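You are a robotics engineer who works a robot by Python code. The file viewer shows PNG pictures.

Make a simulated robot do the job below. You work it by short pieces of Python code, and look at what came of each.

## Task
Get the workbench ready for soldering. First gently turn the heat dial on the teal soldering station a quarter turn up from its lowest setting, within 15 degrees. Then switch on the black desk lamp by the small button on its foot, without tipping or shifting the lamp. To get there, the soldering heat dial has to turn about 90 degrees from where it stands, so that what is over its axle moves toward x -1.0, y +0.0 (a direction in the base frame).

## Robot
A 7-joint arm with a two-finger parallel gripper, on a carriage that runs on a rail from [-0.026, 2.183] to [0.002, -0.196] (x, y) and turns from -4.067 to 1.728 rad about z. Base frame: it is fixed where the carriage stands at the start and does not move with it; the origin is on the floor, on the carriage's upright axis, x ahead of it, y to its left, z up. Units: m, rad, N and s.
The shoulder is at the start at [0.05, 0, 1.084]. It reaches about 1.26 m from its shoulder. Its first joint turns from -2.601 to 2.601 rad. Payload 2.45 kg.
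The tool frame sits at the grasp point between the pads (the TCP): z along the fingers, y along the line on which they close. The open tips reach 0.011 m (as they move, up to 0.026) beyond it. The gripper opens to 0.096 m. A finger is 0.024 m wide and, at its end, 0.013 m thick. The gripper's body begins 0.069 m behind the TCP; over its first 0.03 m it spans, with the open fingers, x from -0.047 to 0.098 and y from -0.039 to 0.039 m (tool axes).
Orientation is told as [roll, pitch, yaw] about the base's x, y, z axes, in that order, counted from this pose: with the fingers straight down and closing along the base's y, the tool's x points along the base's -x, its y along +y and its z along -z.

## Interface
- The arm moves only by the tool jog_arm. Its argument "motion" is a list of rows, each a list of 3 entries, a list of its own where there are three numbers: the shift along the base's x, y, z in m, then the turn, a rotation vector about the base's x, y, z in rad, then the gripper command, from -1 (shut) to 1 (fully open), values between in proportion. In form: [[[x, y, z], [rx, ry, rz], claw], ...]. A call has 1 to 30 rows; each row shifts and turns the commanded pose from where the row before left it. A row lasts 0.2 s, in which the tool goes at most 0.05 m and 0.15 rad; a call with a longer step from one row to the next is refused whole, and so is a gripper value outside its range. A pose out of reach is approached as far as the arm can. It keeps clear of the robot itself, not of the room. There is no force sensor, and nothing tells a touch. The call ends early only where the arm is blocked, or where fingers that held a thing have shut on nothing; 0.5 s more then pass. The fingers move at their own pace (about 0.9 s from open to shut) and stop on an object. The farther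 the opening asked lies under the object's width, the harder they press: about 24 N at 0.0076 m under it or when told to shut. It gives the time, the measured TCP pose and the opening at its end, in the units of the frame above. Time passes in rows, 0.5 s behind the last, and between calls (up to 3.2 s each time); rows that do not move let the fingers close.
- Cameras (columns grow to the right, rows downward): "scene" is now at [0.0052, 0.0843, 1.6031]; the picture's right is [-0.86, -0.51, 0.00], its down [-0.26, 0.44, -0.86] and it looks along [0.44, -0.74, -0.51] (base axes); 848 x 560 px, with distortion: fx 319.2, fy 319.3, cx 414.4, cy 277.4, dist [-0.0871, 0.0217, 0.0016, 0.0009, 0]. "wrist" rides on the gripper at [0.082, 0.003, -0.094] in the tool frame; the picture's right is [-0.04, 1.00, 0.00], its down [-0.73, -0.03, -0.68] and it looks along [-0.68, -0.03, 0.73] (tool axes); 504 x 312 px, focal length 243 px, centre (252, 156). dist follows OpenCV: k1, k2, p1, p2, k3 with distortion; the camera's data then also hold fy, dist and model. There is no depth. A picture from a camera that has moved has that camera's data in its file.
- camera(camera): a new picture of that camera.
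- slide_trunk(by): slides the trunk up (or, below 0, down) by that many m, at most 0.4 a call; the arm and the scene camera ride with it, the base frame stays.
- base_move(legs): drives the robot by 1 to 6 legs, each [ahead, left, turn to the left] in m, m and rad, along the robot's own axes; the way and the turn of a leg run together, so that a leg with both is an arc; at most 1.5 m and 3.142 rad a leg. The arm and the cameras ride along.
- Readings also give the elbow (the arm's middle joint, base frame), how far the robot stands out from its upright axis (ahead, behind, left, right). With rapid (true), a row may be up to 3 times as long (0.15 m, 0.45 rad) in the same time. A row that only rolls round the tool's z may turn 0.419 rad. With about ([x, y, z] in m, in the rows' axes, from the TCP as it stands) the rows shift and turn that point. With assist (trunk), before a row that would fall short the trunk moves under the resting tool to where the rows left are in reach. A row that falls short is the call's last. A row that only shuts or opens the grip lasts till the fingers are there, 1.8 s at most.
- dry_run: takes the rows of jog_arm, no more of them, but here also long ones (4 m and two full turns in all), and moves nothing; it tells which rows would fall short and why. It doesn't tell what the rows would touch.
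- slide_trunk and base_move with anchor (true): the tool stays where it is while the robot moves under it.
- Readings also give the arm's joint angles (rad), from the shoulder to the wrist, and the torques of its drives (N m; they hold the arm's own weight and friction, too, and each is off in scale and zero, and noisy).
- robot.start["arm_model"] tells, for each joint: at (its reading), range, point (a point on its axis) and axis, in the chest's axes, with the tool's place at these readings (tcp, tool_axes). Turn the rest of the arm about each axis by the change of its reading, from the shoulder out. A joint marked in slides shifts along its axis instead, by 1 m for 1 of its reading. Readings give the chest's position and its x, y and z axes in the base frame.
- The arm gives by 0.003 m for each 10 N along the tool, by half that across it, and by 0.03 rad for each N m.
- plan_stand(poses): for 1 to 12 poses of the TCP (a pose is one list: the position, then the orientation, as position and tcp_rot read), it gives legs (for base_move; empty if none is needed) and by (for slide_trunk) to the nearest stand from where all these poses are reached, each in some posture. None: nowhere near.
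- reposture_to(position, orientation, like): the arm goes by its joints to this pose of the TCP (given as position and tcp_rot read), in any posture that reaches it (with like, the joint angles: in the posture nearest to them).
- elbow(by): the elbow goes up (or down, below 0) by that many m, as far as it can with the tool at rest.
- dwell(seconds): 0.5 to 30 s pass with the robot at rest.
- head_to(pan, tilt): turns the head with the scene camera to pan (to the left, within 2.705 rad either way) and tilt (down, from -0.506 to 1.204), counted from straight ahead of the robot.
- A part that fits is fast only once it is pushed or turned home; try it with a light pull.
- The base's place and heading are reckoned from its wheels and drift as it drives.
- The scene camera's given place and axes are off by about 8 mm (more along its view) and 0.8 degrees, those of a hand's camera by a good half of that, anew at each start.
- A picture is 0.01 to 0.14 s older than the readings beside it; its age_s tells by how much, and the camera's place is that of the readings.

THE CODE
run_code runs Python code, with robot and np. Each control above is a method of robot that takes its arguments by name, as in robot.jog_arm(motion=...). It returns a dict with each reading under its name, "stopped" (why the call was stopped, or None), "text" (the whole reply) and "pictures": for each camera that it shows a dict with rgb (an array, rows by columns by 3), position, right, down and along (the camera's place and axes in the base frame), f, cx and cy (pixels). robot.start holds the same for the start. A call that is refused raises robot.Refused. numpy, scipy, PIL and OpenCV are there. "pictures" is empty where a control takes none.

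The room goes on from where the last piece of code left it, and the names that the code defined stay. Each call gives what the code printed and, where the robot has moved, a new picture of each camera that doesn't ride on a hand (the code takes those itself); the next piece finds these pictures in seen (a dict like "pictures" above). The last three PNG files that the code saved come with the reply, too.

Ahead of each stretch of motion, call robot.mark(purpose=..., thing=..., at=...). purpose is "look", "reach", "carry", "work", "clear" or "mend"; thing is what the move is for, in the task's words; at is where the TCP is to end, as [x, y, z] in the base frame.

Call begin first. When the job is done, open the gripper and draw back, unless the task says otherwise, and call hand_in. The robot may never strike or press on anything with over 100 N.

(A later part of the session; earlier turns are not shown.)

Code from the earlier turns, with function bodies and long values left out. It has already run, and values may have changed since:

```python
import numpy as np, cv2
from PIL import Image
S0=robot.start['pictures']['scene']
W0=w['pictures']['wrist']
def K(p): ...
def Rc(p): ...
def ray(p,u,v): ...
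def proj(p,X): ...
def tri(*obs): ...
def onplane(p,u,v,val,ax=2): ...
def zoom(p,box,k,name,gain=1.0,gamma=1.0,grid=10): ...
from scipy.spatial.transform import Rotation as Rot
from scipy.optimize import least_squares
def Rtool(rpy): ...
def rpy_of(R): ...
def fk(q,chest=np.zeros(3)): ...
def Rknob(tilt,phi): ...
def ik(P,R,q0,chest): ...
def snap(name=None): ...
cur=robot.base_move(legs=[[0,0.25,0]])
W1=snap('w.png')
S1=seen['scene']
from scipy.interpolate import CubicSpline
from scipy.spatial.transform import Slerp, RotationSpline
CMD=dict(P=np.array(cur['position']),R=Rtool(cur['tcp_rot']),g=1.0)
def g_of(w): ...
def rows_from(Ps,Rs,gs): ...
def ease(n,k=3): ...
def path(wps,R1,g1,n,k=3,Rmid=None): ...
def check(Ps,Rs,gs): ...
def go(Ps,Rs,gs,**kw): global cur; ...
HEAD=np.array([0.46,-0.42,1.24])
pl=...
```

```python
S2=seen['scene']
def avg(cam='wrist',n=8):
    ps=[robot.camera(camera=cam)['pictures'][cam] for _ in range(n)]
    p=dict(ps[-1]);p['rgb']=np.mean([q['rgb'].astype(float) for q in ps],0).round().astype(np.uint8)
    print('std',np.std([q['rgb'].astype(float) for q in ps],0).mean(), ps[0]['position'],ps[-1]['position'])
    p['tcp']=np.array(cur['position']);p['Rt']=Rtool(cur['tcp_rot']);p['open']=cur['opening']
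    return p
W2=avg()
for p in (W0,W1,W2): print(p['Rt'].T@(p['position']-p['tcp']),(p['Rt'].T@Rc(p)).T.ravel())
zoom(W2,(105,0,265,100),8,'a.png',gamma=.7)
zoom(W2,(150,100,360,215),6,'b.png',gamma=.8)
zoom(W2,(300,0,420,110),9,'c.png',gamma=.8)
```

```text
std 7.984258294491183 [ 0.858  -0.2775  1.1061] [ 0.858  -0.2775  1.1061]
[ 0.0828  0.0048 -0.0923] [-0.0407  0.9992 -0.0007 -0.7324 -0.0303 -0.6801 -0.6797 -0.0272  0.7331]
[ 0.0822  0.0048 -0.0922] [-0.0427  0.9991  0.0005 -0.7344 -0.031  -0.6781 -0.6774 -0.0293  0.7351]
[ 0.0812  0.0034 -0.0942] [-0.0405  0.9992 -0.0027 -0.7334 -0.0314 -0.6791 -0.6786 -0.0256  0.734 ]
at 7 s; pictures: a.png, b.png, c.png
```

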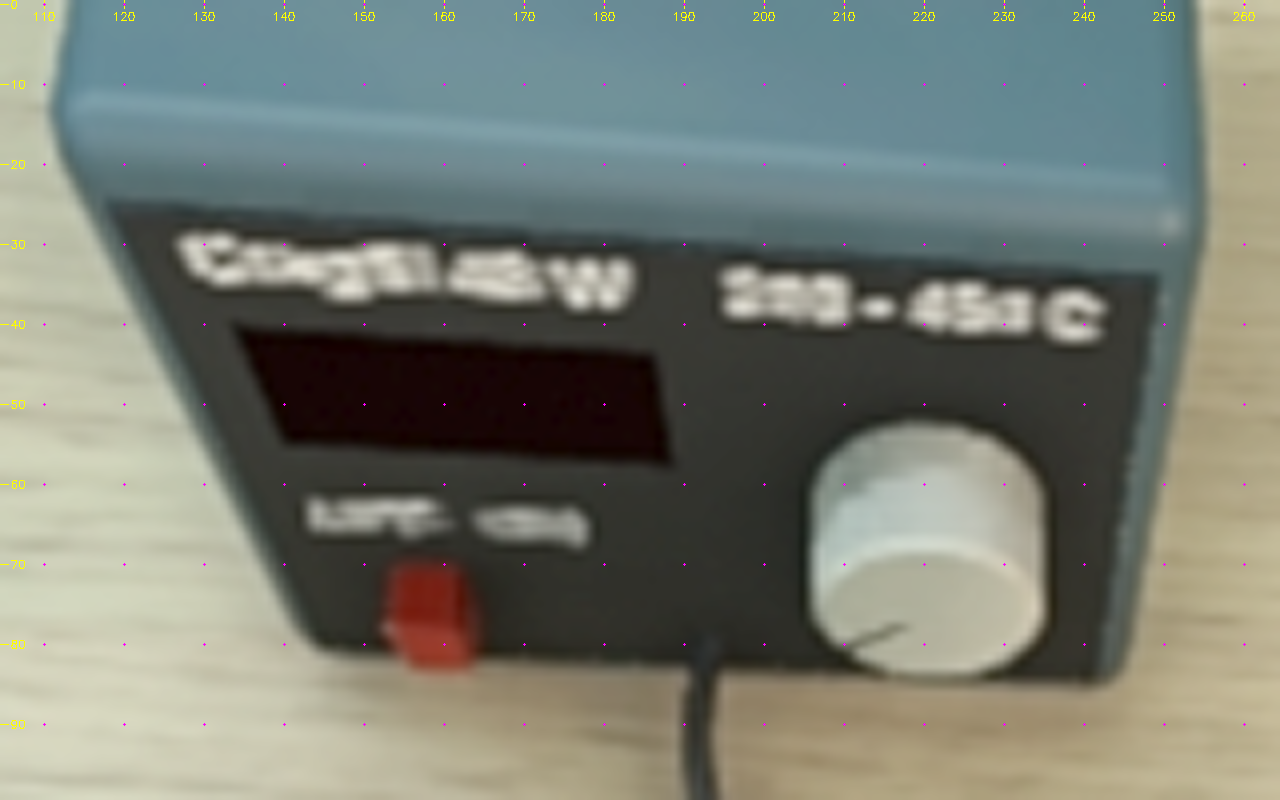

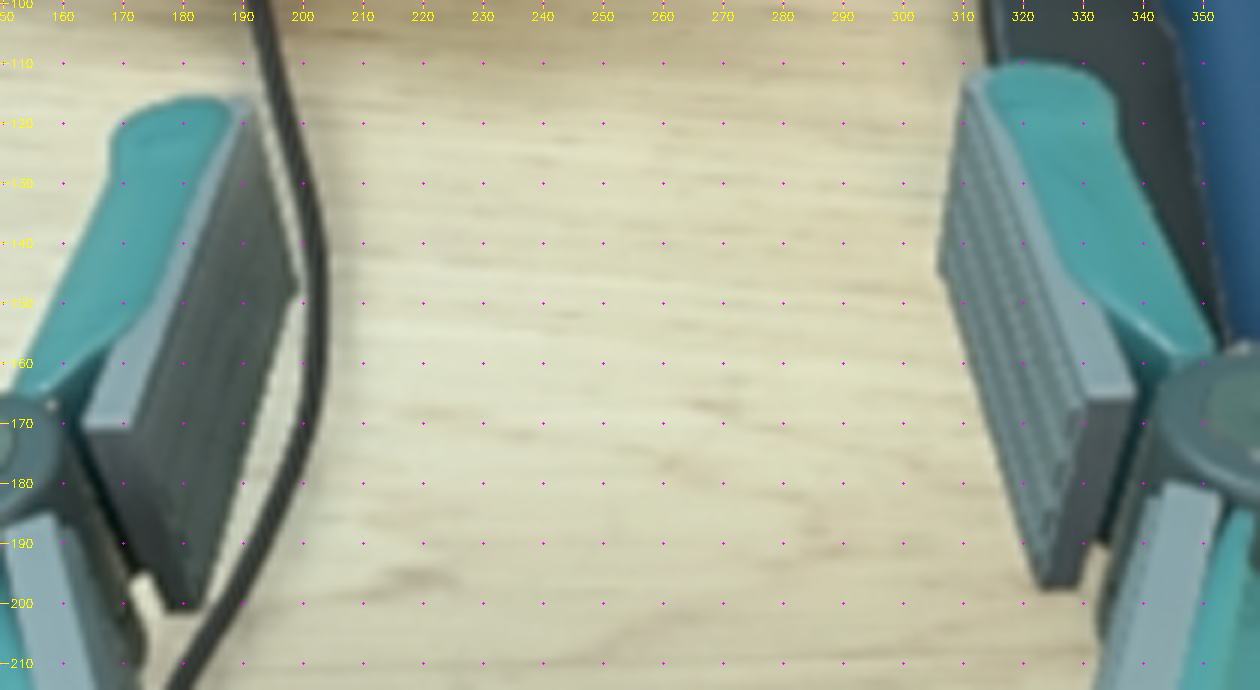

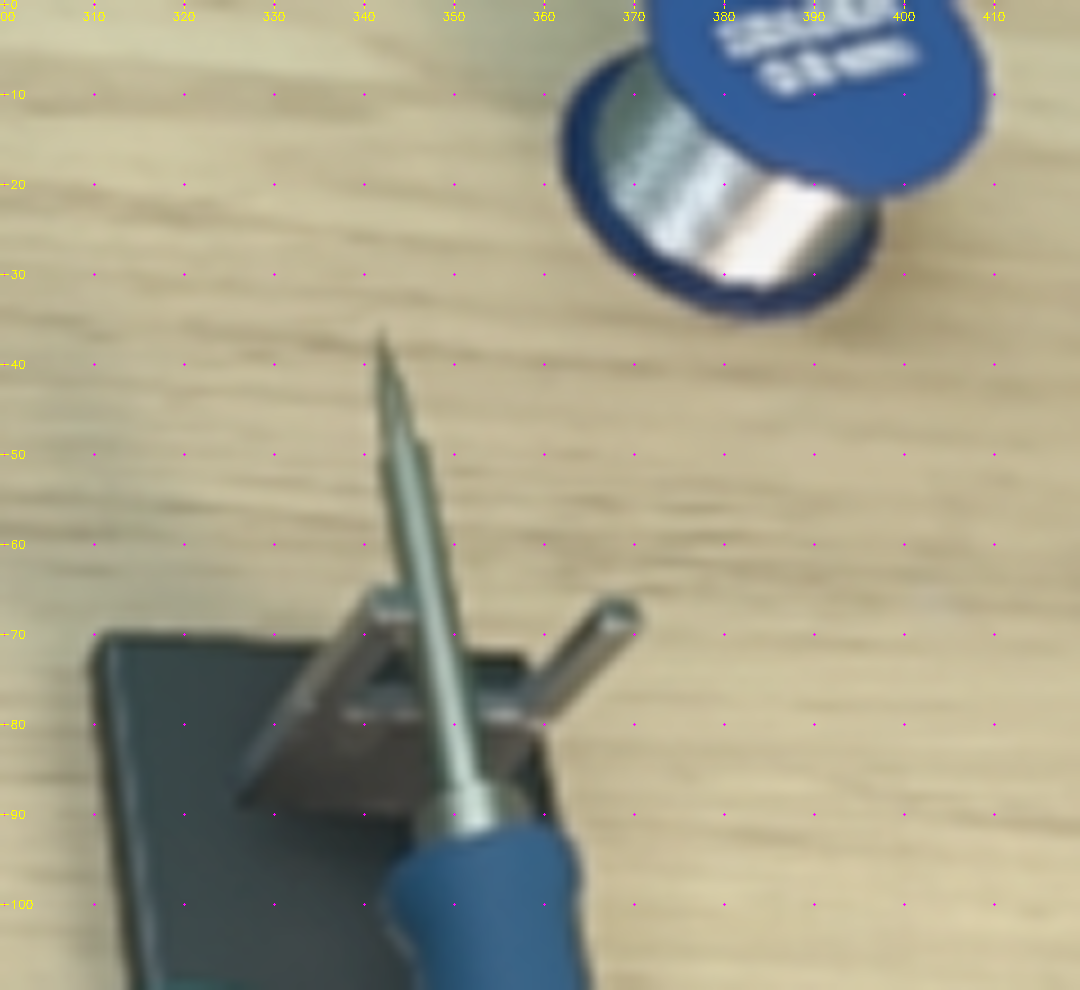

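```python
Cn=np.array([0.082,0.0035,-0.0937])
Rn=Rot.from_matrix([p['Rt'].T@Rc(p) for p in (W0,W1,W2)]).mean().as_matrix()
def cam_from(C,R,P=np.zeros(3),Rt=np.eye(3)):
    M=Rt@R;return dict(position=P+Rt@C,right=M[:,0],down=M[:,1],along=M[:,2],f=243.,cx=251.5,cy=155.5)
T=cam_from(Cn,Rn)
L=[(191.5,116.5),(199.3,148),(171.3,171),(182.7,201.5)];Rr=[(310.3,112.5),(305.7,144.5),(330.5,166),(322.7,197.7)]
for a,b in zip(L,Rr):
    o,d1=ray(T,*a);_,d2=ray(T,*b)
    s,res,_,_=np.linalg.lstsq(np.c_[-d1,d2],[0,0.0664,0],rcond=None)
    print(o+s[0]*d1,o+s[1]*d2)
zoom(W1,(100,110,400,230),4,'b.png',gamma=.6)
print('knob',tri((W2,220.5,76),(S0,281.3,318.3),(S1,327.7,284.8)))
print('tip',tri((W2,341.8,36),(S0,321.2,322.8),(S1,363.2,288.6)))
print('stand',tri((W2,358,72.3),(S0,324,335.3),(S1,366,299),(W1,593/2.5-.3,655/2.5-.3)))
print('stand ww',tri((W2,358,72.3),(W1,593/2.5-.3,655/2.5-.3)))
print('spool base',tri((W2,380,19.5),(W0,298.2,248.7),(W1,495/2.5-.3,633/2.5-.3)))
for uv in[(117.7,24.5),(249.3,33.8)]: print(onplane(W2,*uv,0.95))
for uv in[(133.7,40.3),(186.2,43.8)]: print(onplane(W2,*uv,0.937))
for uv in[(146,81.3),(242,85.3)]: print(onplane(W2,*uv,0.882))
```

```text
[ 0.0068 -0.0333  0.0215] [0.0067 0.0331 0.0214]
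[-0.0166 -0.0332  0.0214] [-0.0166  0.0332  0.0215]
[ 0.0093 -0.0332 -0.0231] [ 0.0094  0.0332 -0.023 ]
[-0.0115 -0.0332 -0.0234] [-0.0115  0.0332 -0.0233]
knob (array([ 0.8558, -0.431 ,  0.9185]), [0.01625301787192154, 0.007555975971393426, 0.00937827080777692])
tip (array([ 0.723 , -0.4958,  0.909 ]), [0.012417045475435564, 0.00540693943011418, 0.007211965915533078])
stand (array([ 0.6905, -0.4632,  0.8866]), [0.011635228303682178, 0.011359045047093647, 0.010178514315096547, 0.011418811782041495])
stand ww (array([ 0.6977, -0.4536,  0.881 ]), [0.0008637599646949769, 0.0008637599646948036])
spool base (array([ 0.649 , -0.5455,  0.8772]), [0.001201868162344513, 0.000657558339170435, 0.0010555337621561223])
[ 0.9353 -0.4283  0.95  ]
[ 0.8358 -0.4302  0.95  ]
[ 0.9278 -0.4265  0.937 ]
[ 0.8868 -0.4271  0.937 ]
[ 0.9329 -0.4256  0.882 ]
[ 0.8354 -0.4273  0.882 ]
at 7 s; pictures: b.png
```

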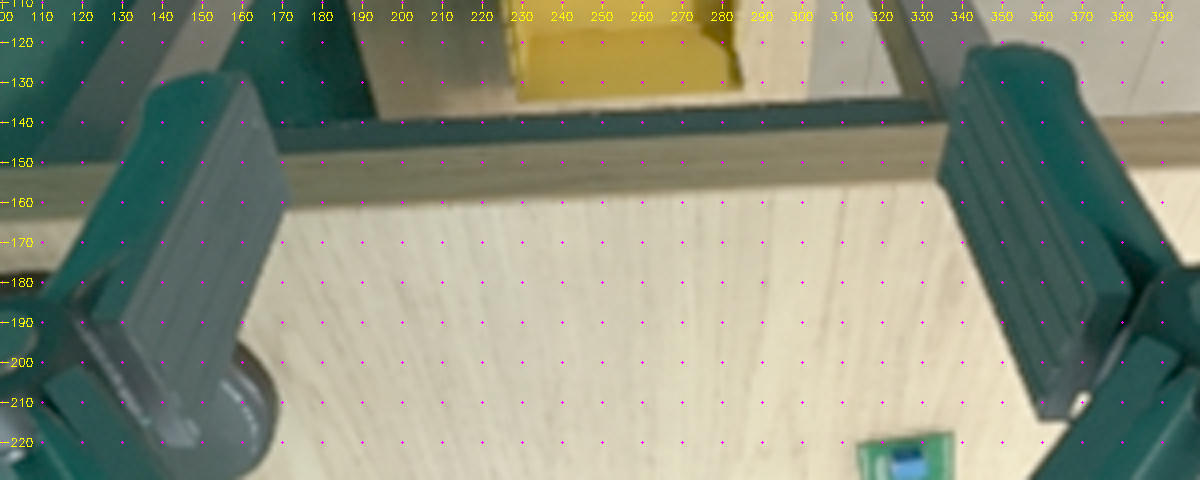

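```python
def circ(c,r,ax,n=60):
    ax=np.array(ax,float);ax/=np.linalg.norm(ax);u=np.cross(ax,[0,0,1.] if abs(ax[2])<.9 else [1.,0,0]);u/=np.linalg.norm(u);v=np.cross(u,ax)
    t=np.linspace(0,2*np.pi,n);return c+r*(np.outer(np.cos(t),u)+np.outer(np.sin(t),v))
def dcurve(pts,cv):
    a=cv[:-1];b=cv[1:];out=[]
    for p in np.array(pts,float):
        t=np.clip(((p-a)*(b-a)).sum(1)/((b-a)**2).sum(1),0,1);out.append(np.linalg.norm(a+t[:,None]*(b-a)-p,axis=1).min())
    return np.array(out)
face2=[(206.2,75),(209.5,80.6),(214,83),(220,84.1),(227,83.2),(232,80.3),(235,75.5),(221,67.3),(213,68.7),(229,69)]
back2=[(220,52.2),(213,53.5),(208,57),(227,53.3),(232.5,57)]
yp=-0.4305
def f(x):
    c=np.array([x[0],yp,x[1]]);ax=np.array([-0.017,1,0])
    return np.r_[dcurve(face2,proj(W2,circ(c+ax*x[3],x[2],ax))),dcurve(back2,proj(W2,circ(c,x[4],ax)))]
r=least_squares(f,[0.858,0.915,0.0125,0.018,0.0125],x_scale=.01);print(r.x,r.fun)
KB=np.array([r.x[0],yp,r.x[1]])
Rg=Rot.from_rotvec([0,0,0.017]).as_matrix()@Rknob(np.radians(35),np.radians(-45))
Pg=KB+[0,0.011,0]-Rg[:,2]*0.024
Ppre=Pg+np.array([0,0.02,0])-Rg[:,2]*0.02
print(Pg,Ppre)
pl=path([Ppre],Rg,g_of(0.052),7,k=2);check(*pl)
```

```text
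[0.8583 0.9132 0.0128 0.0156 0.0129] [0.3724 0.1539 0.1079 0.0117 0.2588 0.5815 0.4063 0.1477 0.4869 0.1529
 0.055  0.1935 0.0802 0.1997 0.1443]
[ 0.8677 -0.3997  0.923 ] [ 0.8756 -0.3632  0.9311]
max step 0.013540699263910579 0.10266202700642554
[ 0.843  -0.3236  0.9851] wr [ 0.8676 -0.1367  1.0918] q [ 0.44  1.58  0.22  0.22 -1.03 -1.31 -2.  ] 0.0 head 0.453
[ 0.8489 -0.3308  0.9753] wr [ 0.8851 -0.1453  1.0812] q [ 0.44  1.57  0.23  0.23 -1.05 -1.35 -2.07] 0.0 head 0.458
[ 0.8548 -0.338   0.9654] wr [ 0.9025 -0.154   1.0693] q [ 0.44  1.56  0.24  0.24 -1.07 -1.4  -2.14] 0.0 head 0.461
[ 0.8608 -0.3452  0.9556] wr [ 0.9196 -0.1627  1.0563] q [ 0.44  1.54  0.25  0.25 -1.09 -1.44 -2.22] 0.0 head 0.464
[ 0.8667 -0.3524  0.9458] wr [ 0.9363 -0.1713  1.0422] q [ 0.44  1.53  0.26  0.26 -1.11 -1.48 -2.29] 0.0 head 0.467
[ 0.8726 -0.3596  0.936 ] wr [ 0.9525 -0.18    1.0269] q [ 0.44  1.52  0.27  0.27 -1.14 -1.52 -2.36] 0.0 head 0.47
[ 0.8756 -0.3632  0.9311] wr [ 0.9604 -0.1843  1.0189] q [ 0.45  1.51  0.28  0.28 -1.15 -1.54 -2.4 ] 0.0 head 0.472
every row is in reach
at 7 s; pictures: scene
```

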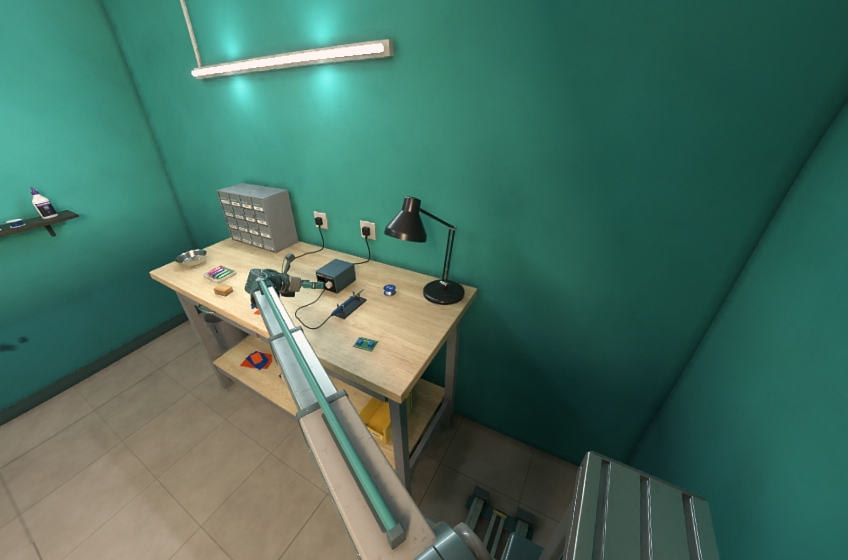

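```python
Rz=Rot.from_rotvec([0,0,0.017]).as_matrix()
Rg=Rz@Rknob(np.radians(35),np.radians(-40))
Pg=KB+[0,0.011,0]-Rg[:,2]*0.024
Ppre=Pg+np.array([0,0.018,0])-Rg[:,2]*0.022
print(Pg,Ppre)
pl=path([Ppre],Rg,g_of(0.039),7,k=2)
robot.mark(purpose='reach',thing='heat dial on the teal soldering station',at=Ppre.tolist())
go(*pl)
W3=avg();Image.fromarray(W3['rgb']).resize((1260,780),Image.LANCZOS).save('w.png')
```

```text
[ 0.8669 -0.3997  0.9238] [ 0.8747 -0.3635  0.9334]
time: 9.1
position: [0.875, -0.364, 0.9331]
tcp_rot: [0.972, 0.682, 2.328]
opening: 0.0388
joint angles: [0.442, 1.517, 0.272, 0.272, -1.121, -1.51, -2.335]
joint torques: [1.95, 18.82, -1.15, -1.8, -1.06, -0.09, -0.25]
elbow: [0.8672, -0.142, 1.033]
joints allow a turn about the tool's z of: [5.236, -0.524]
trunk travel left (down, up): [-0.589, 0.121]
robot x, y, heading: [0.0011, 0.248, -0.005]
stands out: [1.01, 0.219, 2.144, 0.66]
chest position: [-0.004, 0.2522, 1.0829]
chest axes: [[1.0, -0.0061, 0.0], [0.0061, 1.0, 0.0], [0.0, 0.0, 1.0]]
head pan, tilt: [-1.04, 0.531]
stopped None err [ 0.0003 -0.0005 -0.0003] [-0.0031 -0.0021 -0.003 ]
std 5.891118541591658 [ 0.9504 -0.3318  1.0274] [ 0.9504 -0.3318  1.0274]
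at 9 s; pictures: scene, w.png
```

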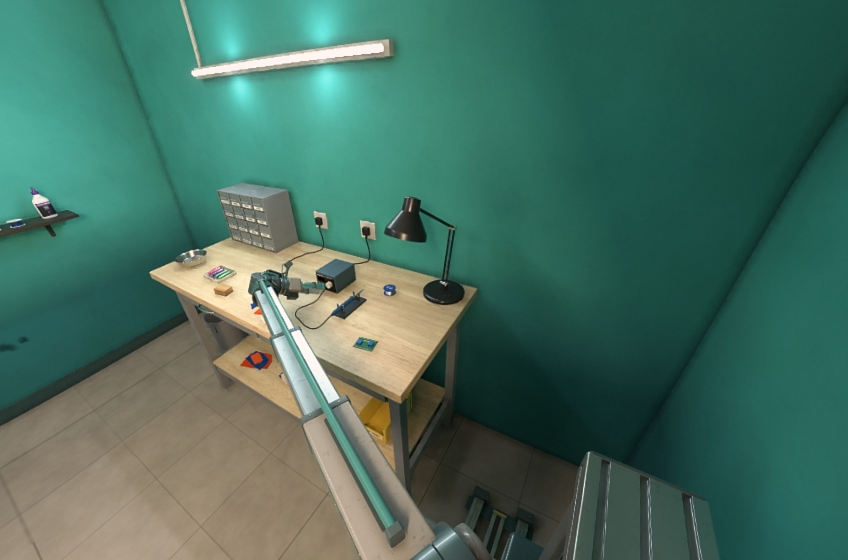

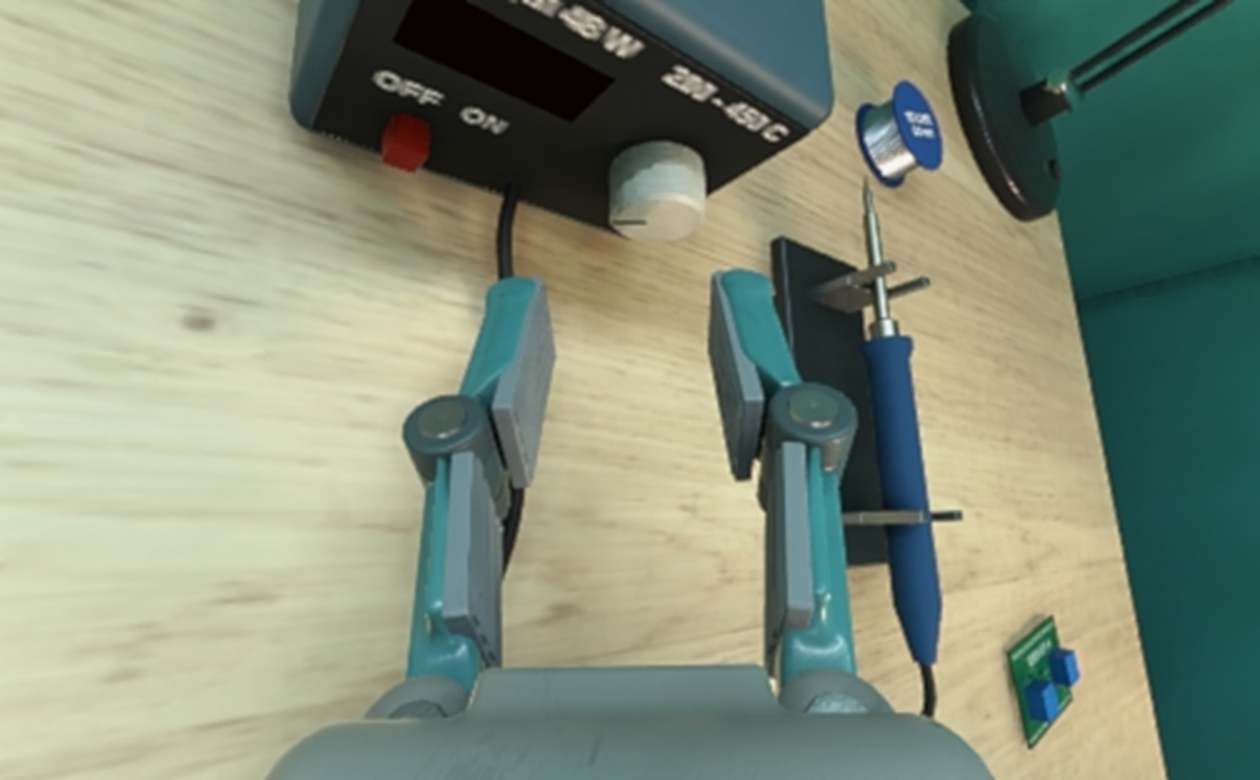

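```python
zoom(W3,(220,35,335,110),11,'a.png',gamma=.8)
zoom(W3,(60,0,260,140),6,'b.png',gamma=.65)
zoom(W3,(185,60,385,235),6,'c.png',gamma=.8)
```

```text
at 9 s; pictures: a.png, b.png, c.png
```

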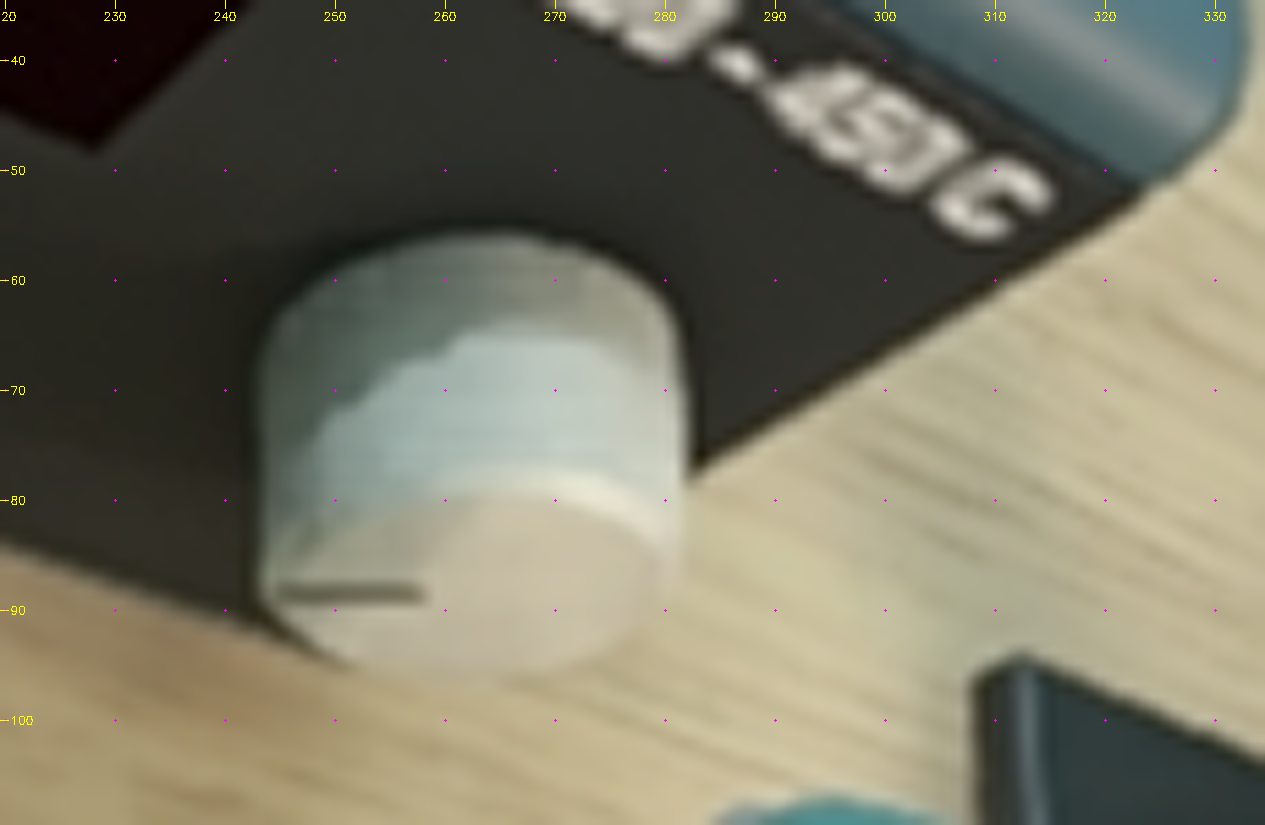

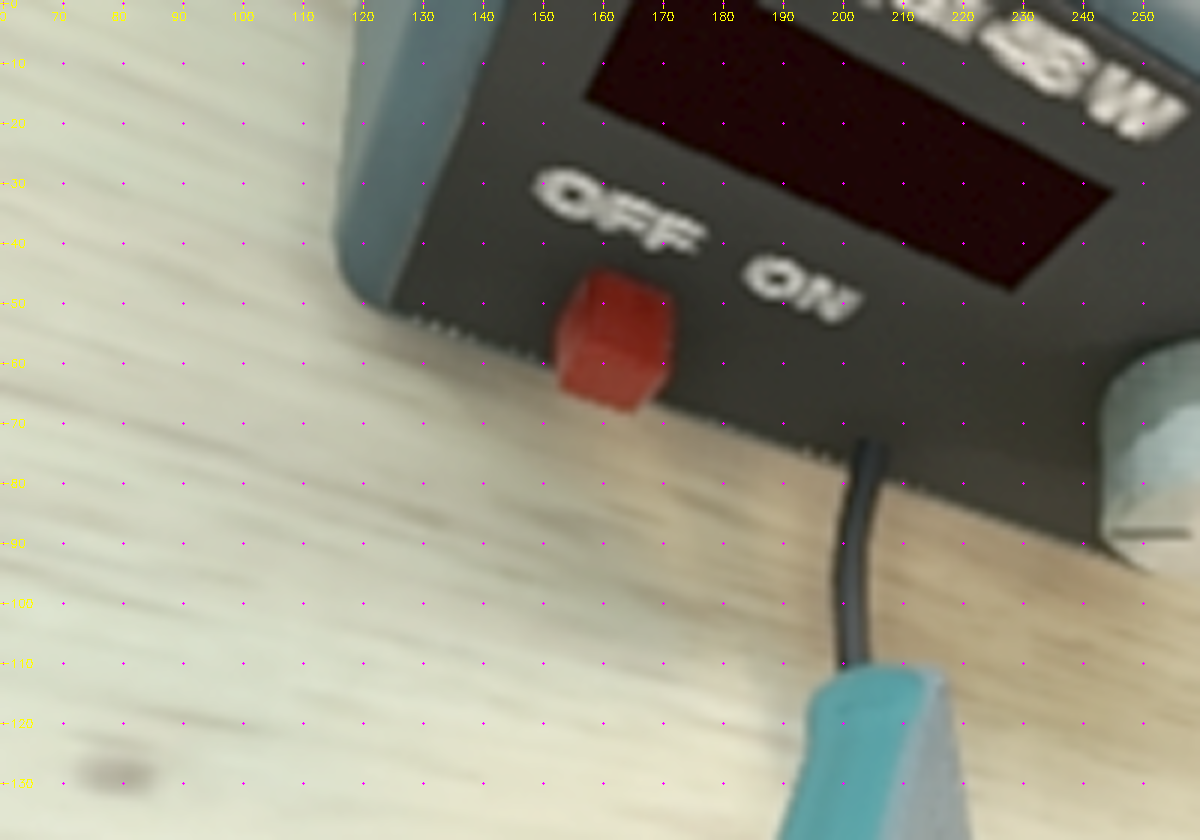

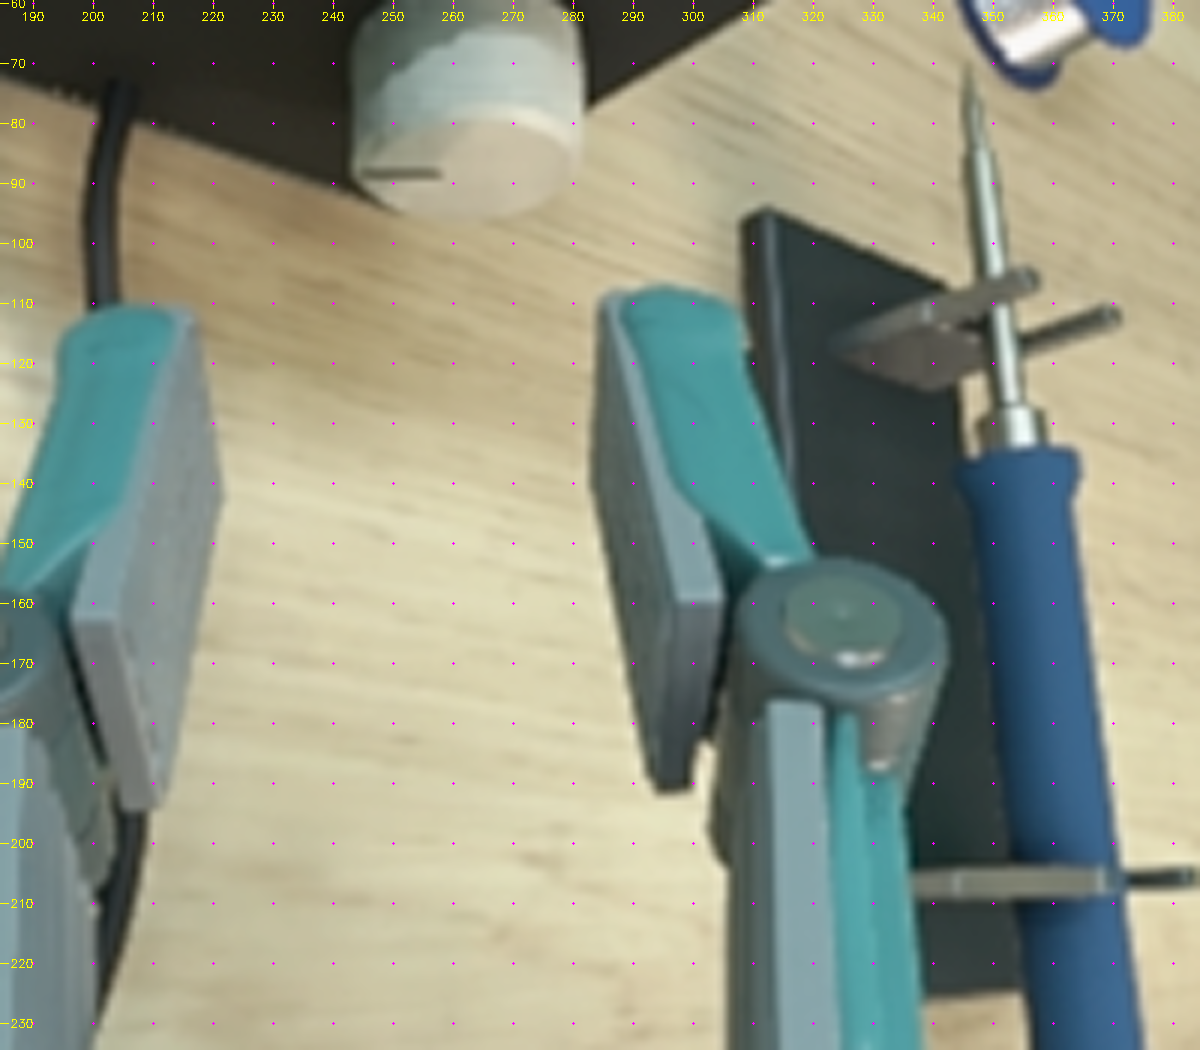

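```python
for p in (W0,W1,W2,W3): p['cx']=251.5;p['cy']=155.5
M23=dict(dBL=((140,54.7),(157,15.8)),dBR=((188.5,57.6),(228.3,48.3)),dTR=((186.2,43.8),(245.3,31.5)),pTR=((249.3,33.8),(323.8,51.8)),dash=((214.3,38),(286.7,40.5)),ptr_in=((217.8,77.6),(258.2,88.5)),ptr_out=((210.3,80.4),(244.8,88.4)),knot=((312/2.5-.3,321/2.5-.3),(79,128.8)),tip=((341.8,36),(345.7,70)),stand=((312,70),(312.5,94)),prong=((368.3,68),(369.7,112)),cord=((193,79.7),(204.7,73.5)))
for n,(a,b) in M23.items(): print(n,tri((W2,*a),(W3,*b)))
face3=[(243.2,88),(246,92),(251,95),(260,96.7),(268,96),(275,93.7),(280,90),(281.5,86),(266,77.7),(276,79.7)]
back3=[(264,55.5),(256,56.7),(249,59.8),(244.5,64),(272,56.6),(278,60),(281,64.5)]
def f(x):
    c=x[:3];ax=np.array([-0.017,1,0])
    return np.r_[dcurve(face2,proj(W2,circ(c+ax*x[4],x[3],ax))),dcurve(back2,proj(W2,circ(c,x[5],ax))),dcurve(face3,proj(W3,circ(c+ax*x[4],x[3],ax))),dcurve(back3,proj(W3,circ(c,x[5],ax)))]
r=least_squares(f,[0.858,-.428,0.917,0.0125,0.016,0.0125],x_scale=.01);print(r.x,r.fun.round(2))
L=[(216.5,111.5),(221.7,142),(203.3,163),(211.5,194.3)];Rr=[(284.3,109.3),(282.7,140),(297.3,160),(293.3,191.7)]
for a,b in zip(L,Rr):
    o,d1=ray(T,*a);_,d2=ray(T,*b)
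    s,res,_,_=np.linalg.lstsq(np.c_[-d1,d2],[0,0.0388,0],rcond=None)
    print(o+s[0]*d1,o+s[1]*d2)
p=W3;print(p['Rt'].T@(p['position']-p['tcp']),(p['Rt'].T@Rc(p)).T.ravel())
```

```text
dBL (array([ 0.9252, -0.4213,  0.9255]), [0.0004377545136679617, 0.00043775451366802467])
dBR (array([ 0.8856, -0.4222,  0.925 ]), [0.0004750952937230307, 0.00047509529372324254])
dTR (array([ 0.8856, -0.4224,  0.9411]), [0.0004060613132750332, 0.00040606131327506506])
pTR (array([ 0.836 , -0.4252,  0.9538]), [0.000651301534083208, 0.0006513015340831287])
dash (array([ 0.8631, -0.4229,  0.949 ]), [0.0005301931013493433, 0.0005301931013493181])
ptr_in (array([ 0.8602, -0.4072,  0.9203]), [0.0003225213118302006, 0.00032252131183009976])
ptr_out (array([ 0.8668, -0.4074,  0.9152]), [0.00035666287800030646, 0.0003566628779999581])
knot (array([ 0.9468, -0.3735,  0.8809]), [6.237784299554192e-09, 6.237784180736392e-09])
tip (array([ 0.7283, -0.4768,  0.9084]), [0.0008633233972583373, 0.0008633233972585324])
stand (array([ 0.755 , -0.4506,  0.8835]), [0.0003163987539428199, 0.0003163987539428684])
prong (array([ 0.7137, -0.4282,  0.9208]), [0.0004191207175761415, 0.0004191207175761009])
cord (array([ 0.8846, -0.4214,  0.8944]), [0.0002443350211460156, 0.00024433502114606427])
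[ 0.8578 -0.4223  0.9219  0.0122  0.0145  0.0122] [0.48 0.13 0.25 0.4  0.64 0.89 0.49 0.4  0.06 0.6  0.93 0.77 0.61 1.11
 0.81 0.61 0.12 0.41 0.6  0.44 0.16 0.3  0.84 0.34 0.46 0.31 0.55 0.74
 0.44 0.29 0.58 0.18]
[ 0.0067 -0.0196  0.0258] [0.0066 0.0192 0.0258]
[-0.0161 -0.0195  0.0259] [-0.0161  0.0193  0.0259]
[ 0.0122 -0.0193 -0.0219] [ 0.0122  0.0195 -0.0218]
[-0.0092 -0.0193 -0.0213] [-0.0091  0.0195 -0.0212]
[ 0.0815  0.0023 -0.0947] [-0.0387  0.9993  0.0018 -0.7328 -0.0272 -0.6799 -0.6793 -0.0276  0.7333]
at 9 s; pictures: none, as the robot has not moved
```

```python
PADS=[(0.0959,[(159.5,128.5),(172,160),(130.5,190.5),(149,220.5)],[(341.5,122.5),(334,154),(373.5,182.5),(359.5,214.5)]),
(0.0664,[(191.5,116.5),(199.3,148),(171.3,171),(182.7,201.5)],[(310.3,112.5),(305.7,144.5),(330.5,166),(322.7,197.7)]),
(0.0388,L,Rr)]
VIEWS=dict(W0=W0,W1=W1,W2=W2,W3=W3)
OBS={n:{'W2':a,'W3':b} for n,(a,b) in M23.items()}
q=lambda x,y:(x/2.5-.3,y/2.5-.3)
OBS['corner']={'W0':(188.5,159),'W1':q(107,422)}
OBS['spooltop']={'W0':(299.5,257.3),'W1':q(492,653),'W3':q(917,126)}
OBS['spoolbase']={'W0':(298.2,248.7),'W1':q(495,633),'W2':(380,19.5)}
OBS['pcb']={'W0':(447,224),'W1':q(817,570),'W3':q(1040,680)}
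OBS['stand2']={'W1':q(593,655),'W2':(358,72.3),'W3':(342.5,107)}
OBS['button']={'W0':(273.3,197),'W3':q(1055,168)}
def bundle(VIEWS,OBS,PADS):
    vn=list(VIEWS);on=list(OBS)
    X0=[tri(*[(VIEWS[v],*uv) for v,uv in OBS[n].items()])[0] for n in on]
    base={}
    for v,p in VIEWS.items():
        Rt=Rot.from_matrix([p['Rt'],Rc(p)@Rn.T]).mean().as_matrix();base[v]=((p['tcp']+p['position']-Rt@Cn)/2,Rt)
    npad=len(PADS)
    def un(x):
        C=Cn+x[:3];R=Rn@Rot.from_rotvec(x[3:6]).as_matrix();pad=x[6:11];zt=x[11:11+npad];k=11+npad
        ps=x[k:k+6*len(vn)].reshape(-1,6);X=x[k+6*len(vn):].reshape(-1,3)
        cams={v:cam_from(C,R,base[v][0]+d[:3],Rot.from_rotvec(d[3:]).as_matrix()@base[v][1]) for v,d in zip(vn,ps)}
        return C,R,pad,zt,ps,X,cams
    def f(x):
        C,R,pad,zt,ps,X,cams=un(x);o=[x[:3]/.004,x[3:6]/.007]
        for v,d in zip(vn,ps): k=3 if v=='W0' else 1;o+= [d[:3]/.0007/k,d[3:]/.002/k]
        for n,Xi in zip(on,X):
            for v,uv in OBS[n].items(): o.append((proj(cams[v],Xi)[0]-uv)/.6)
        Tt=cam_from(C,R);ht,hr,ln,dt,dr=pad
        for (wd,l,rr),z in zip(PADS,zt):
            for sg,uv in((-1,l),(1,rr)):
                Pp=[[ht,sg*(wd+dt)/2,z],[-ht,sg*(wd+dt)/2,z],[hr,sg*(wd+dr)/2,z-ln],[-hr,sg*(wd+dr)/2,z-ln]]
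                o.append((proj(Tt,Pp)-uv).ravel()/.7)
        o.append([(zt[0]-.011)/.0007,(zt[2]-.0253)/.0007,dt/.001])
        return np.concatenate(o)
    x0=np.r_[np.zeros(6),.011,.011,.041,0,.003,[.011,.021,.0255,.025,.025][:npad],np.zeros(6*len(vn)),np.ravel(X0)]
    r=least_squares(f,x0,x_scale=.003,loss='soft_l1');C,R,pad,zt,ps,X,cams=un(r.x)
    print('dC',r.x[:3],'dR',r.x[3:6],'pad',pad,zt,'rms',np.sqrt(np.mean(r.fun**2)));print(ps)
    return C,R,cams,dict(zip(on,X))
Cc,Rcal,cams,PT=bundle(VIEWS,OBS,PADS)
for n,X in PT.items(): print(n,X)
def f(x):
    c=x[:3];ax=np.array([-0.017,1,0]);A=cams['W2'];B=cams['W3']
    return np.r_[dcurve(face2,proj(A,circ(c+ax*x[4],x[3],ax))),dcurve(back2,proj(A,circ(c,x[5],ax))),dcurve(face3,proj(B,circ(c+ax*x[4],x[3],ax))),dcurve(back3,proj(B,circ(c,x[5],ax)))]
r=least_squares(f,[0.858,-.428,0.917,0.0125,0.016,0.0125],x_scale=.01);print(r.x,r.fun.round(2))
```

```text
dC [ 0.0056  0.0003 -0.0012] dR [-0.0008 -0.0013  0.0033] pad [0.0116 0.0112 0.0418 0.0005 0.0033] [0.0108 0.021  0.0254] rms 0.3810129739770556
[[ 0.0008  0.0007 -0.0005 -0.0043 -0.0008 -0.0004]
 [-0.0001 -0.0002 -0.      0.0001 -0.     -0.0012]
 [-0.0004  0.0003 -0.0003  0.0002  0.0002 -0.0007]
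 [ 0.0004 -0.0002  0.0004  0.0002  0.0006  0.0011]]
dBL [ 0.9273 -0.4272  0.9268]
dBR [ 0.8866 -0.4275  0.9266]
dTR [ 0.8865 -0.4277  0.9433]
pTR [ 0.8359 -0.4299  0.9565]
dash [ 0.8636 -0.4279  0.9515]
ptr_in [ 0.8606 -0.412   0.9221]
ptr_out [ 0.8675 -0.4122  0.9167]
knot [ 0.9499 -0.3784  0.8802]
tip [ 0.7264 -0.4819  0.9104]
stand [ 0.7537 -0.4554  0.885 ]
prong [ 0.712  -0.4322  0.9231]
cord [ 0.8856 -0.4268  0.8952]
corner [ 0.3429 -0.7493  0.8735]
spooltop [ 0.6469 -0.547   0.9003]
spoolbase [ 0.6468 -0.547   0.8795]
pcb [ 0.5437 -0.2472  0.8814]
stand2 [ 0.6964 -0.4559  0.8846]
button [ 0.4121 -0.6122  0.9007]
[ 0.8583 -0.4275  0.9237  0.0124  0.0149  0.0126] [0.4  0.2  0.17 0.08 0.16 0.5  0.38 0.18 0.48 0.08 0.18 0.03 0.04 0.4
 0.28 0.48 0.28 0.   0.25 0.18 0.01 0.3  0.5  0.16 0.07 0.15 0.16 0.47
 0.47 0.2  0.08 0.17]
at 9 s; pictures: none, as the robot has not moved
```

```python
KB=r.x[:3].copy();Rz=Rot.from_rotvec([0,0,0.013]).as_matrix();AX=Rz@np.array([0,1.,0])
Rg=Rz@Rknob(np.radians(35),np.radians(-40))
Pg=KB+AX*0.0055-Rg@np.array([0.0075,0,0.0257])
print(Pg,'upper corner gap',(Pg+Rg@[.012,0,.026]-KB)@AX,'low corner',Pg+Rg@[-.012,-.0325,.026])
pl=path([Pg],Rg,CMD['g'],6,k=3)
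robot.mark(purpose='reach',thing='heat dial on the teal soldering station',at=Pg.tolist())
go(*pl)
def cal(p):
    Rt=Rot.from_matrix([p['Rt'],Rc(p)@Rn.T]).mean().as_matrix();c=cam_from(Cc,Rcal,(p['tcp']+p['position']-Rt@Cn)/2,Rt);c['rgb']=p['rgb'];return c
W4=avg();W4['cx']=251.5;W4['cy']=155.5;Image.fromarray(W4['rgb']).resize((1260,780),Image.LANCZOS).save('w.png')
def overlay(c,curves,box,k,name,gamma=.8):
    zoom(c,box,k,name,gamma=gamma);a=np.array(Image.open(name))
    for cv in curves:
        uv=(proj(c,cv)-box[:2]+.5)*k;cv2.polylines(a,[uv.astype(np.int32)],False,(255,0,0),1)
    Image.fromarray(a).save(name)
overlay(cal(W4),[circ(KB,.0125,AX),circ(KB+AX*.015,.0125,AX)],(180,70,330,175),8,'a.png')
```

```text
[ 0.8634 -0.3966  0.9302] upper corner gap 0.0026731604231335555 low corner [ 0.8726 -0.4109  0.8904]
time: 11.0
position: [0.8649, -0.3975, 0.9304]
tcp_rot: [0.972, 0.683, 2.33]
opening: 0.0388
joint angles: [0.478, 1.511, 0.276, 0.276, -1.121, -1.475, -2.346]
joint torques: [2.58, 19.99, -2.24, -2.13, -1.14, -0.27, -0.22]
elbow: [0.8497, -0.1709, 1.0301]
joints allow a turn about the tool's z of: [5.236, -0.524]
trunk travel left (down, up): [-0.589, 0.121]
robot x, y, heading: [0.0011, 0.2479, -0.005]
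stands out: [0.999, 0.219, 2.144, 0.671]
chest position: [-0.004, 0.2522, 1.0829]
chest axes: [[1.0, -0.0061, 0.0], [0.0061, 1.0, 0.0], [0.0, 0.0, 1.0]]
head pan, tilt: [-1.04, 0.531]
stopped None err [ 0.0015 -0.0009  0.0002] [-0.0038 -0.0027  0.003 ]
std 6.138342538342196 [ 0.9385 -0.3643  1.0234] [ 0.9385 -0.3643  1.0234]
at 11 s; pictures: scene, w.png, a.png
```

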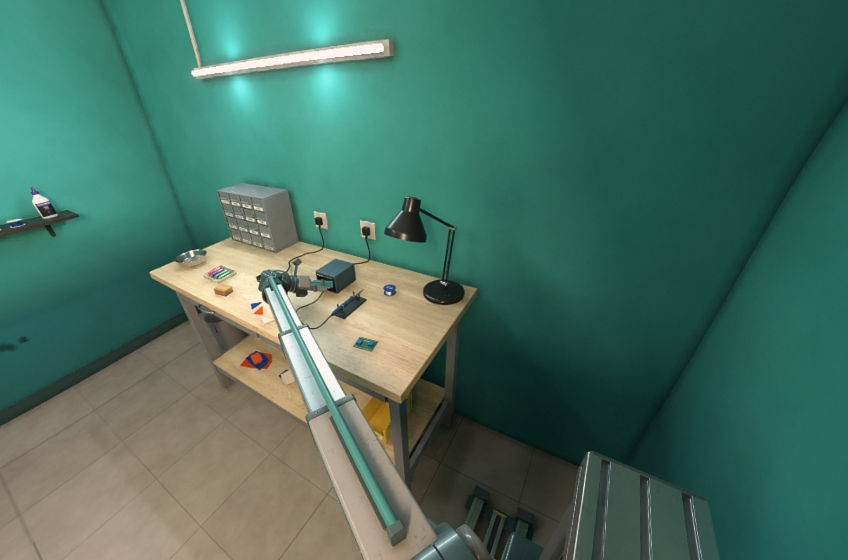

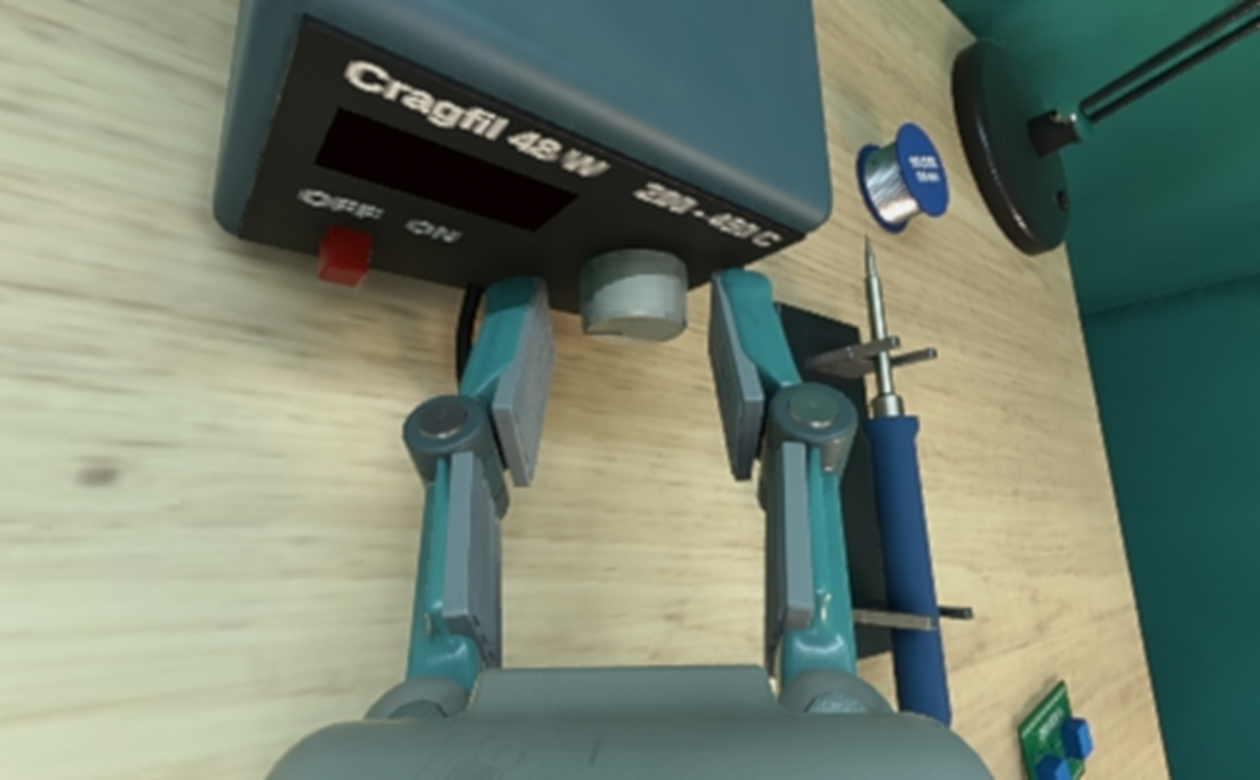

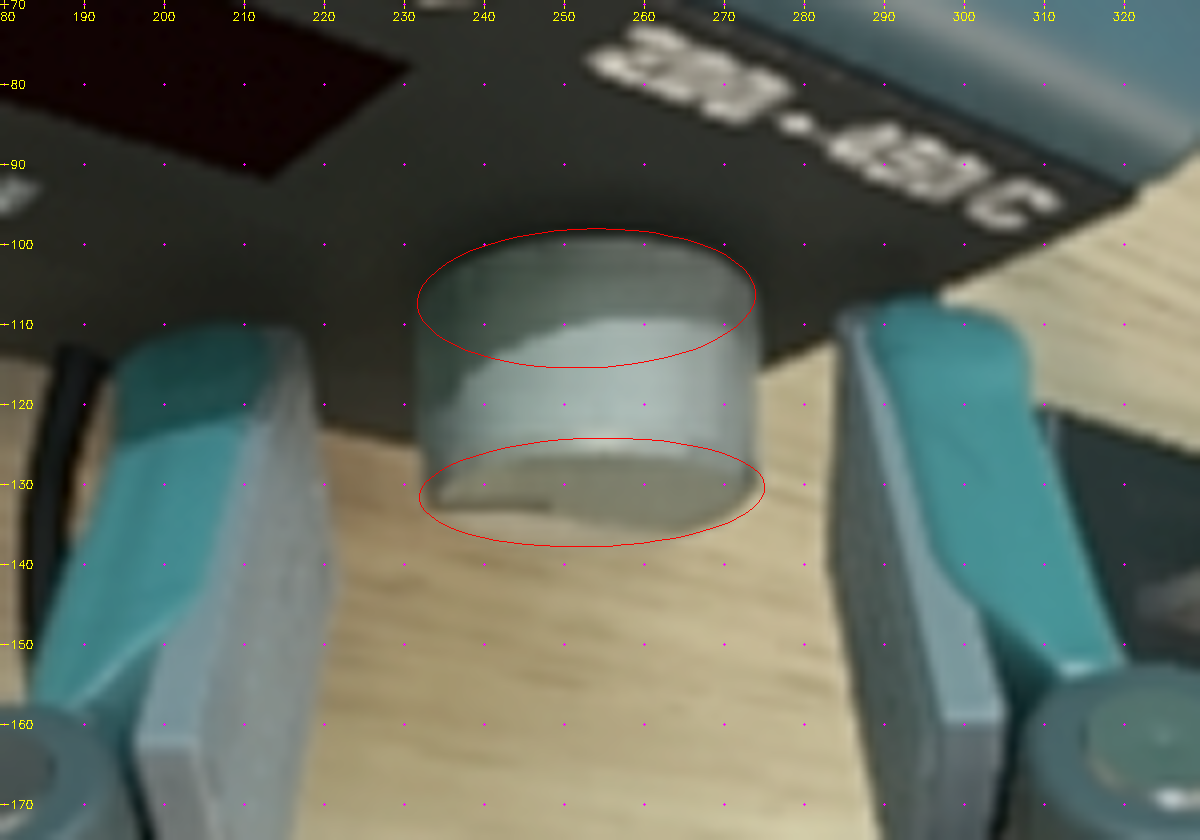

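```python
P1=Pg+Rg[:,1]*0.001
robot.mark(purpose='reach',thing='heat dial on the teal soldering station',at=P1.tolist())
go([P1,P1,P1],[Rg]*3,[g_of(0.030),g_of(0.0195),g_of(0.0195)])
W5=avg();W5['cx']=251.5;W5['cy']=155.5;Image.fromarray(W5['rgb']).resize((1260,780),Image.LANCZOS).save('w.png')
overlay(cal(W5),[circ(KB,.0125,AX),circ(KB+AX*.015,.0125,AX),np.array([PT['dBL'],PT['dBR'],PT['dTR']])],(180,70,330,175),8,'a.png')
def turn(deg,n,C):
    Ps=[];Rs=[]
    for s in ease(n,3):
        Q=Rot.from_rotvec(-AX*np.radians(deg)*s).as_matrix();Ps.append(C+Q@(CMD['P']-C));Rs.append(Q@CMD['R'])
    return Ps,Rs,[CMD['g']]*n
pl=turn(91,18,KB+Rg[:,1]*0.0005);check(*pl)
```

```text
time: 12.2
position: [0.8627, -0.3961, 0.9306]
tcp_rot: [0.972, 0.683, 2.33]
opening: 0.0248
joint angles: [0.476, 1.513, 0.276, 0.276, -1.121, -1.477, -2.346]
joint torques: [2.45, 19.04, -1.82, -1.2, -1.2, -0.14, -0.2]
elbow: [0.8508, -0.1706, 1.0319]
joints allow a turn about the tool's z of: [5.236, -0.524]
trunk travel left (down, up): [-0.589, 0.121]
robot x, y, heading: [0.0011, 0.2479, -0.005]
stands out: [0.998, 0.218, 2.144, 0.671]
chest position: [-0.004, 0.2522, 1.0829]
chest axes: [[1.0, -0.0061, 0.0], [0.0061, 1.0, 0.0], [0.0, 0.0, 1.0]]
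head pan, tilt: [-1.04, 0.531]
stopped None err [ 0.      0.0005 -0.0003] [-0.0038 -0.0027  0.003 ]
std 3.2799410527509583 [ 0.9376 -0.3645  1.0253] [ 0.9376 -0.3645  1.0253]
max step 0.0008545046994636691 0.09926560120717795
[ 0.8624 -0.3966  0.9311] wr [ 0.9368 -0.2182  1.0288] q [ 0.49  1.52  0.27  0.27 -1.11 -1.47 -2.33] 0.0 head 0.445
[ 0.862  -0.3966  0.9314] wr [ 0.9297 -0.2183  1.034 ] q [ 0.49  1.52  0.27  0.27 -1.08 -1.44 -2.28] 0.0 head 0.442
[ 0.8612 -0.3966  0.9318] wr [ 0.9184 -0.2184  1.0408] q [ 0.49  1.53  0.27  0.27 -1.04 -1.39 -2.21] 0.0 head 0.437
[ 0.8604 -0.3966  0.9321] wr [ 0.9065 -0.2186  1.0465] q [ 0.5   1.53  0.26  0.26 -1.01 -1.34 -2.15] 0.0 head 0.431
[ 0.8596 -0.3966  0.9323] wr [ 0.8941 -0.2187  1.051 ] q [ 0.51  1.54  0.26  0.26 -0.98 -1.29 -2.08] 0.0 head 0.427
[ 0.8588 -0.3966  0.9325] wr [ 0.8813 -0.2189  1.0542] q [ 0.51  1.54  0.25  0.25 -0.95 -1.24 -2.02] 0.0 head 0.421
[ 0.8579 -0.3966  0.9326] wr [ 0.8683 -0.2191  1.0562] q [ 0.52  1.54  0.24  0.24 -0.92 -1.18 -1.95] 0.0 head 0.417
[ 0.8571 -0.3966  0.9326] wr [ 0.8551 -0.2192  1.0568] q [ 0.53  1.54  0.24  0.24 -0.9  -1.12 -1.88] 0.0 head 0.412
[ 0.8562 -0.3967  0.9325] wr [ 0.842  -0.2194  1.0562] q [ 0.53  1.54  0.23  0.23 -0.88 -1.06 -1.81] 0.0 head 0.408
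[ 0.8554 -0.3967  0.9323] wr [ 0.829  -0.2196  1.0542] q [ 0.54  1.54  0.23  0.23 -0.86 -1.   -1.74] 0.0 head 0.404
[ 0.8545 -0.3967  0.9321] wr [ 0.8162 -0.2197  1.051 ] q [ 0.55  1.54  0.22  0.22 -0.85 -0.93 -1.67] 0.0 head 0.401
[ 0.8538 -0.3967  0.9317] wr [ 0.8038 -0.2199  1.0465] q [ 0.56  1.53  0.22  0.22 -0.85 -0.87 -1.59] 0.0 head 0.398
[ 0.853  -0.3967  0.9313] wr [ 0.7919 -0.2201  1.0408] q [ 0.56  1.52  0.21  0.21 -0.85 -0.8  -1.51] 0.0 head 0.395
[ 0.8523 -0.3967  0.9308] wr [ 0.7806 -0.2202  1.0339] q [ 0.57  1.51  0.21  0.21 -0.86 -0.73 -1.42] 0.0 head 0.389
[ 0.8517 -0.3967  0.9303] wr [ 0.7701 -0.2203  1.026 ] q [ 0.58  1.51  0.2   0.2  -0.88 -0.66 -1.32] 0.0 head 0.385
[ 0.8511 -0.3967  0.9297] wr [ 0.7604 -0.2205  1.0171] q [ 0.58  1.49  0.2   0.2  -0.92 -0.6  -1.2 ] 0.0 head 0.382
[ 0.8507 -0.3967  0.9292] wr [ 0.7545 -0.2205  1.0106] q [ 0.59  1.49  0.2   0.2  -0.95 -0.56 -1.12] 0.0 head 0.382
[ 0.8505 -0.3967  0.929 ] wr [ 0.7517 -0.2206  1.0072] q [ 0.59  1.48  0.2   0.2  -0.98 -0.53 -1.07] 0.0 head 0.381
every row is in reach
at 12 s; pictures: scene, w.png, a.png
```

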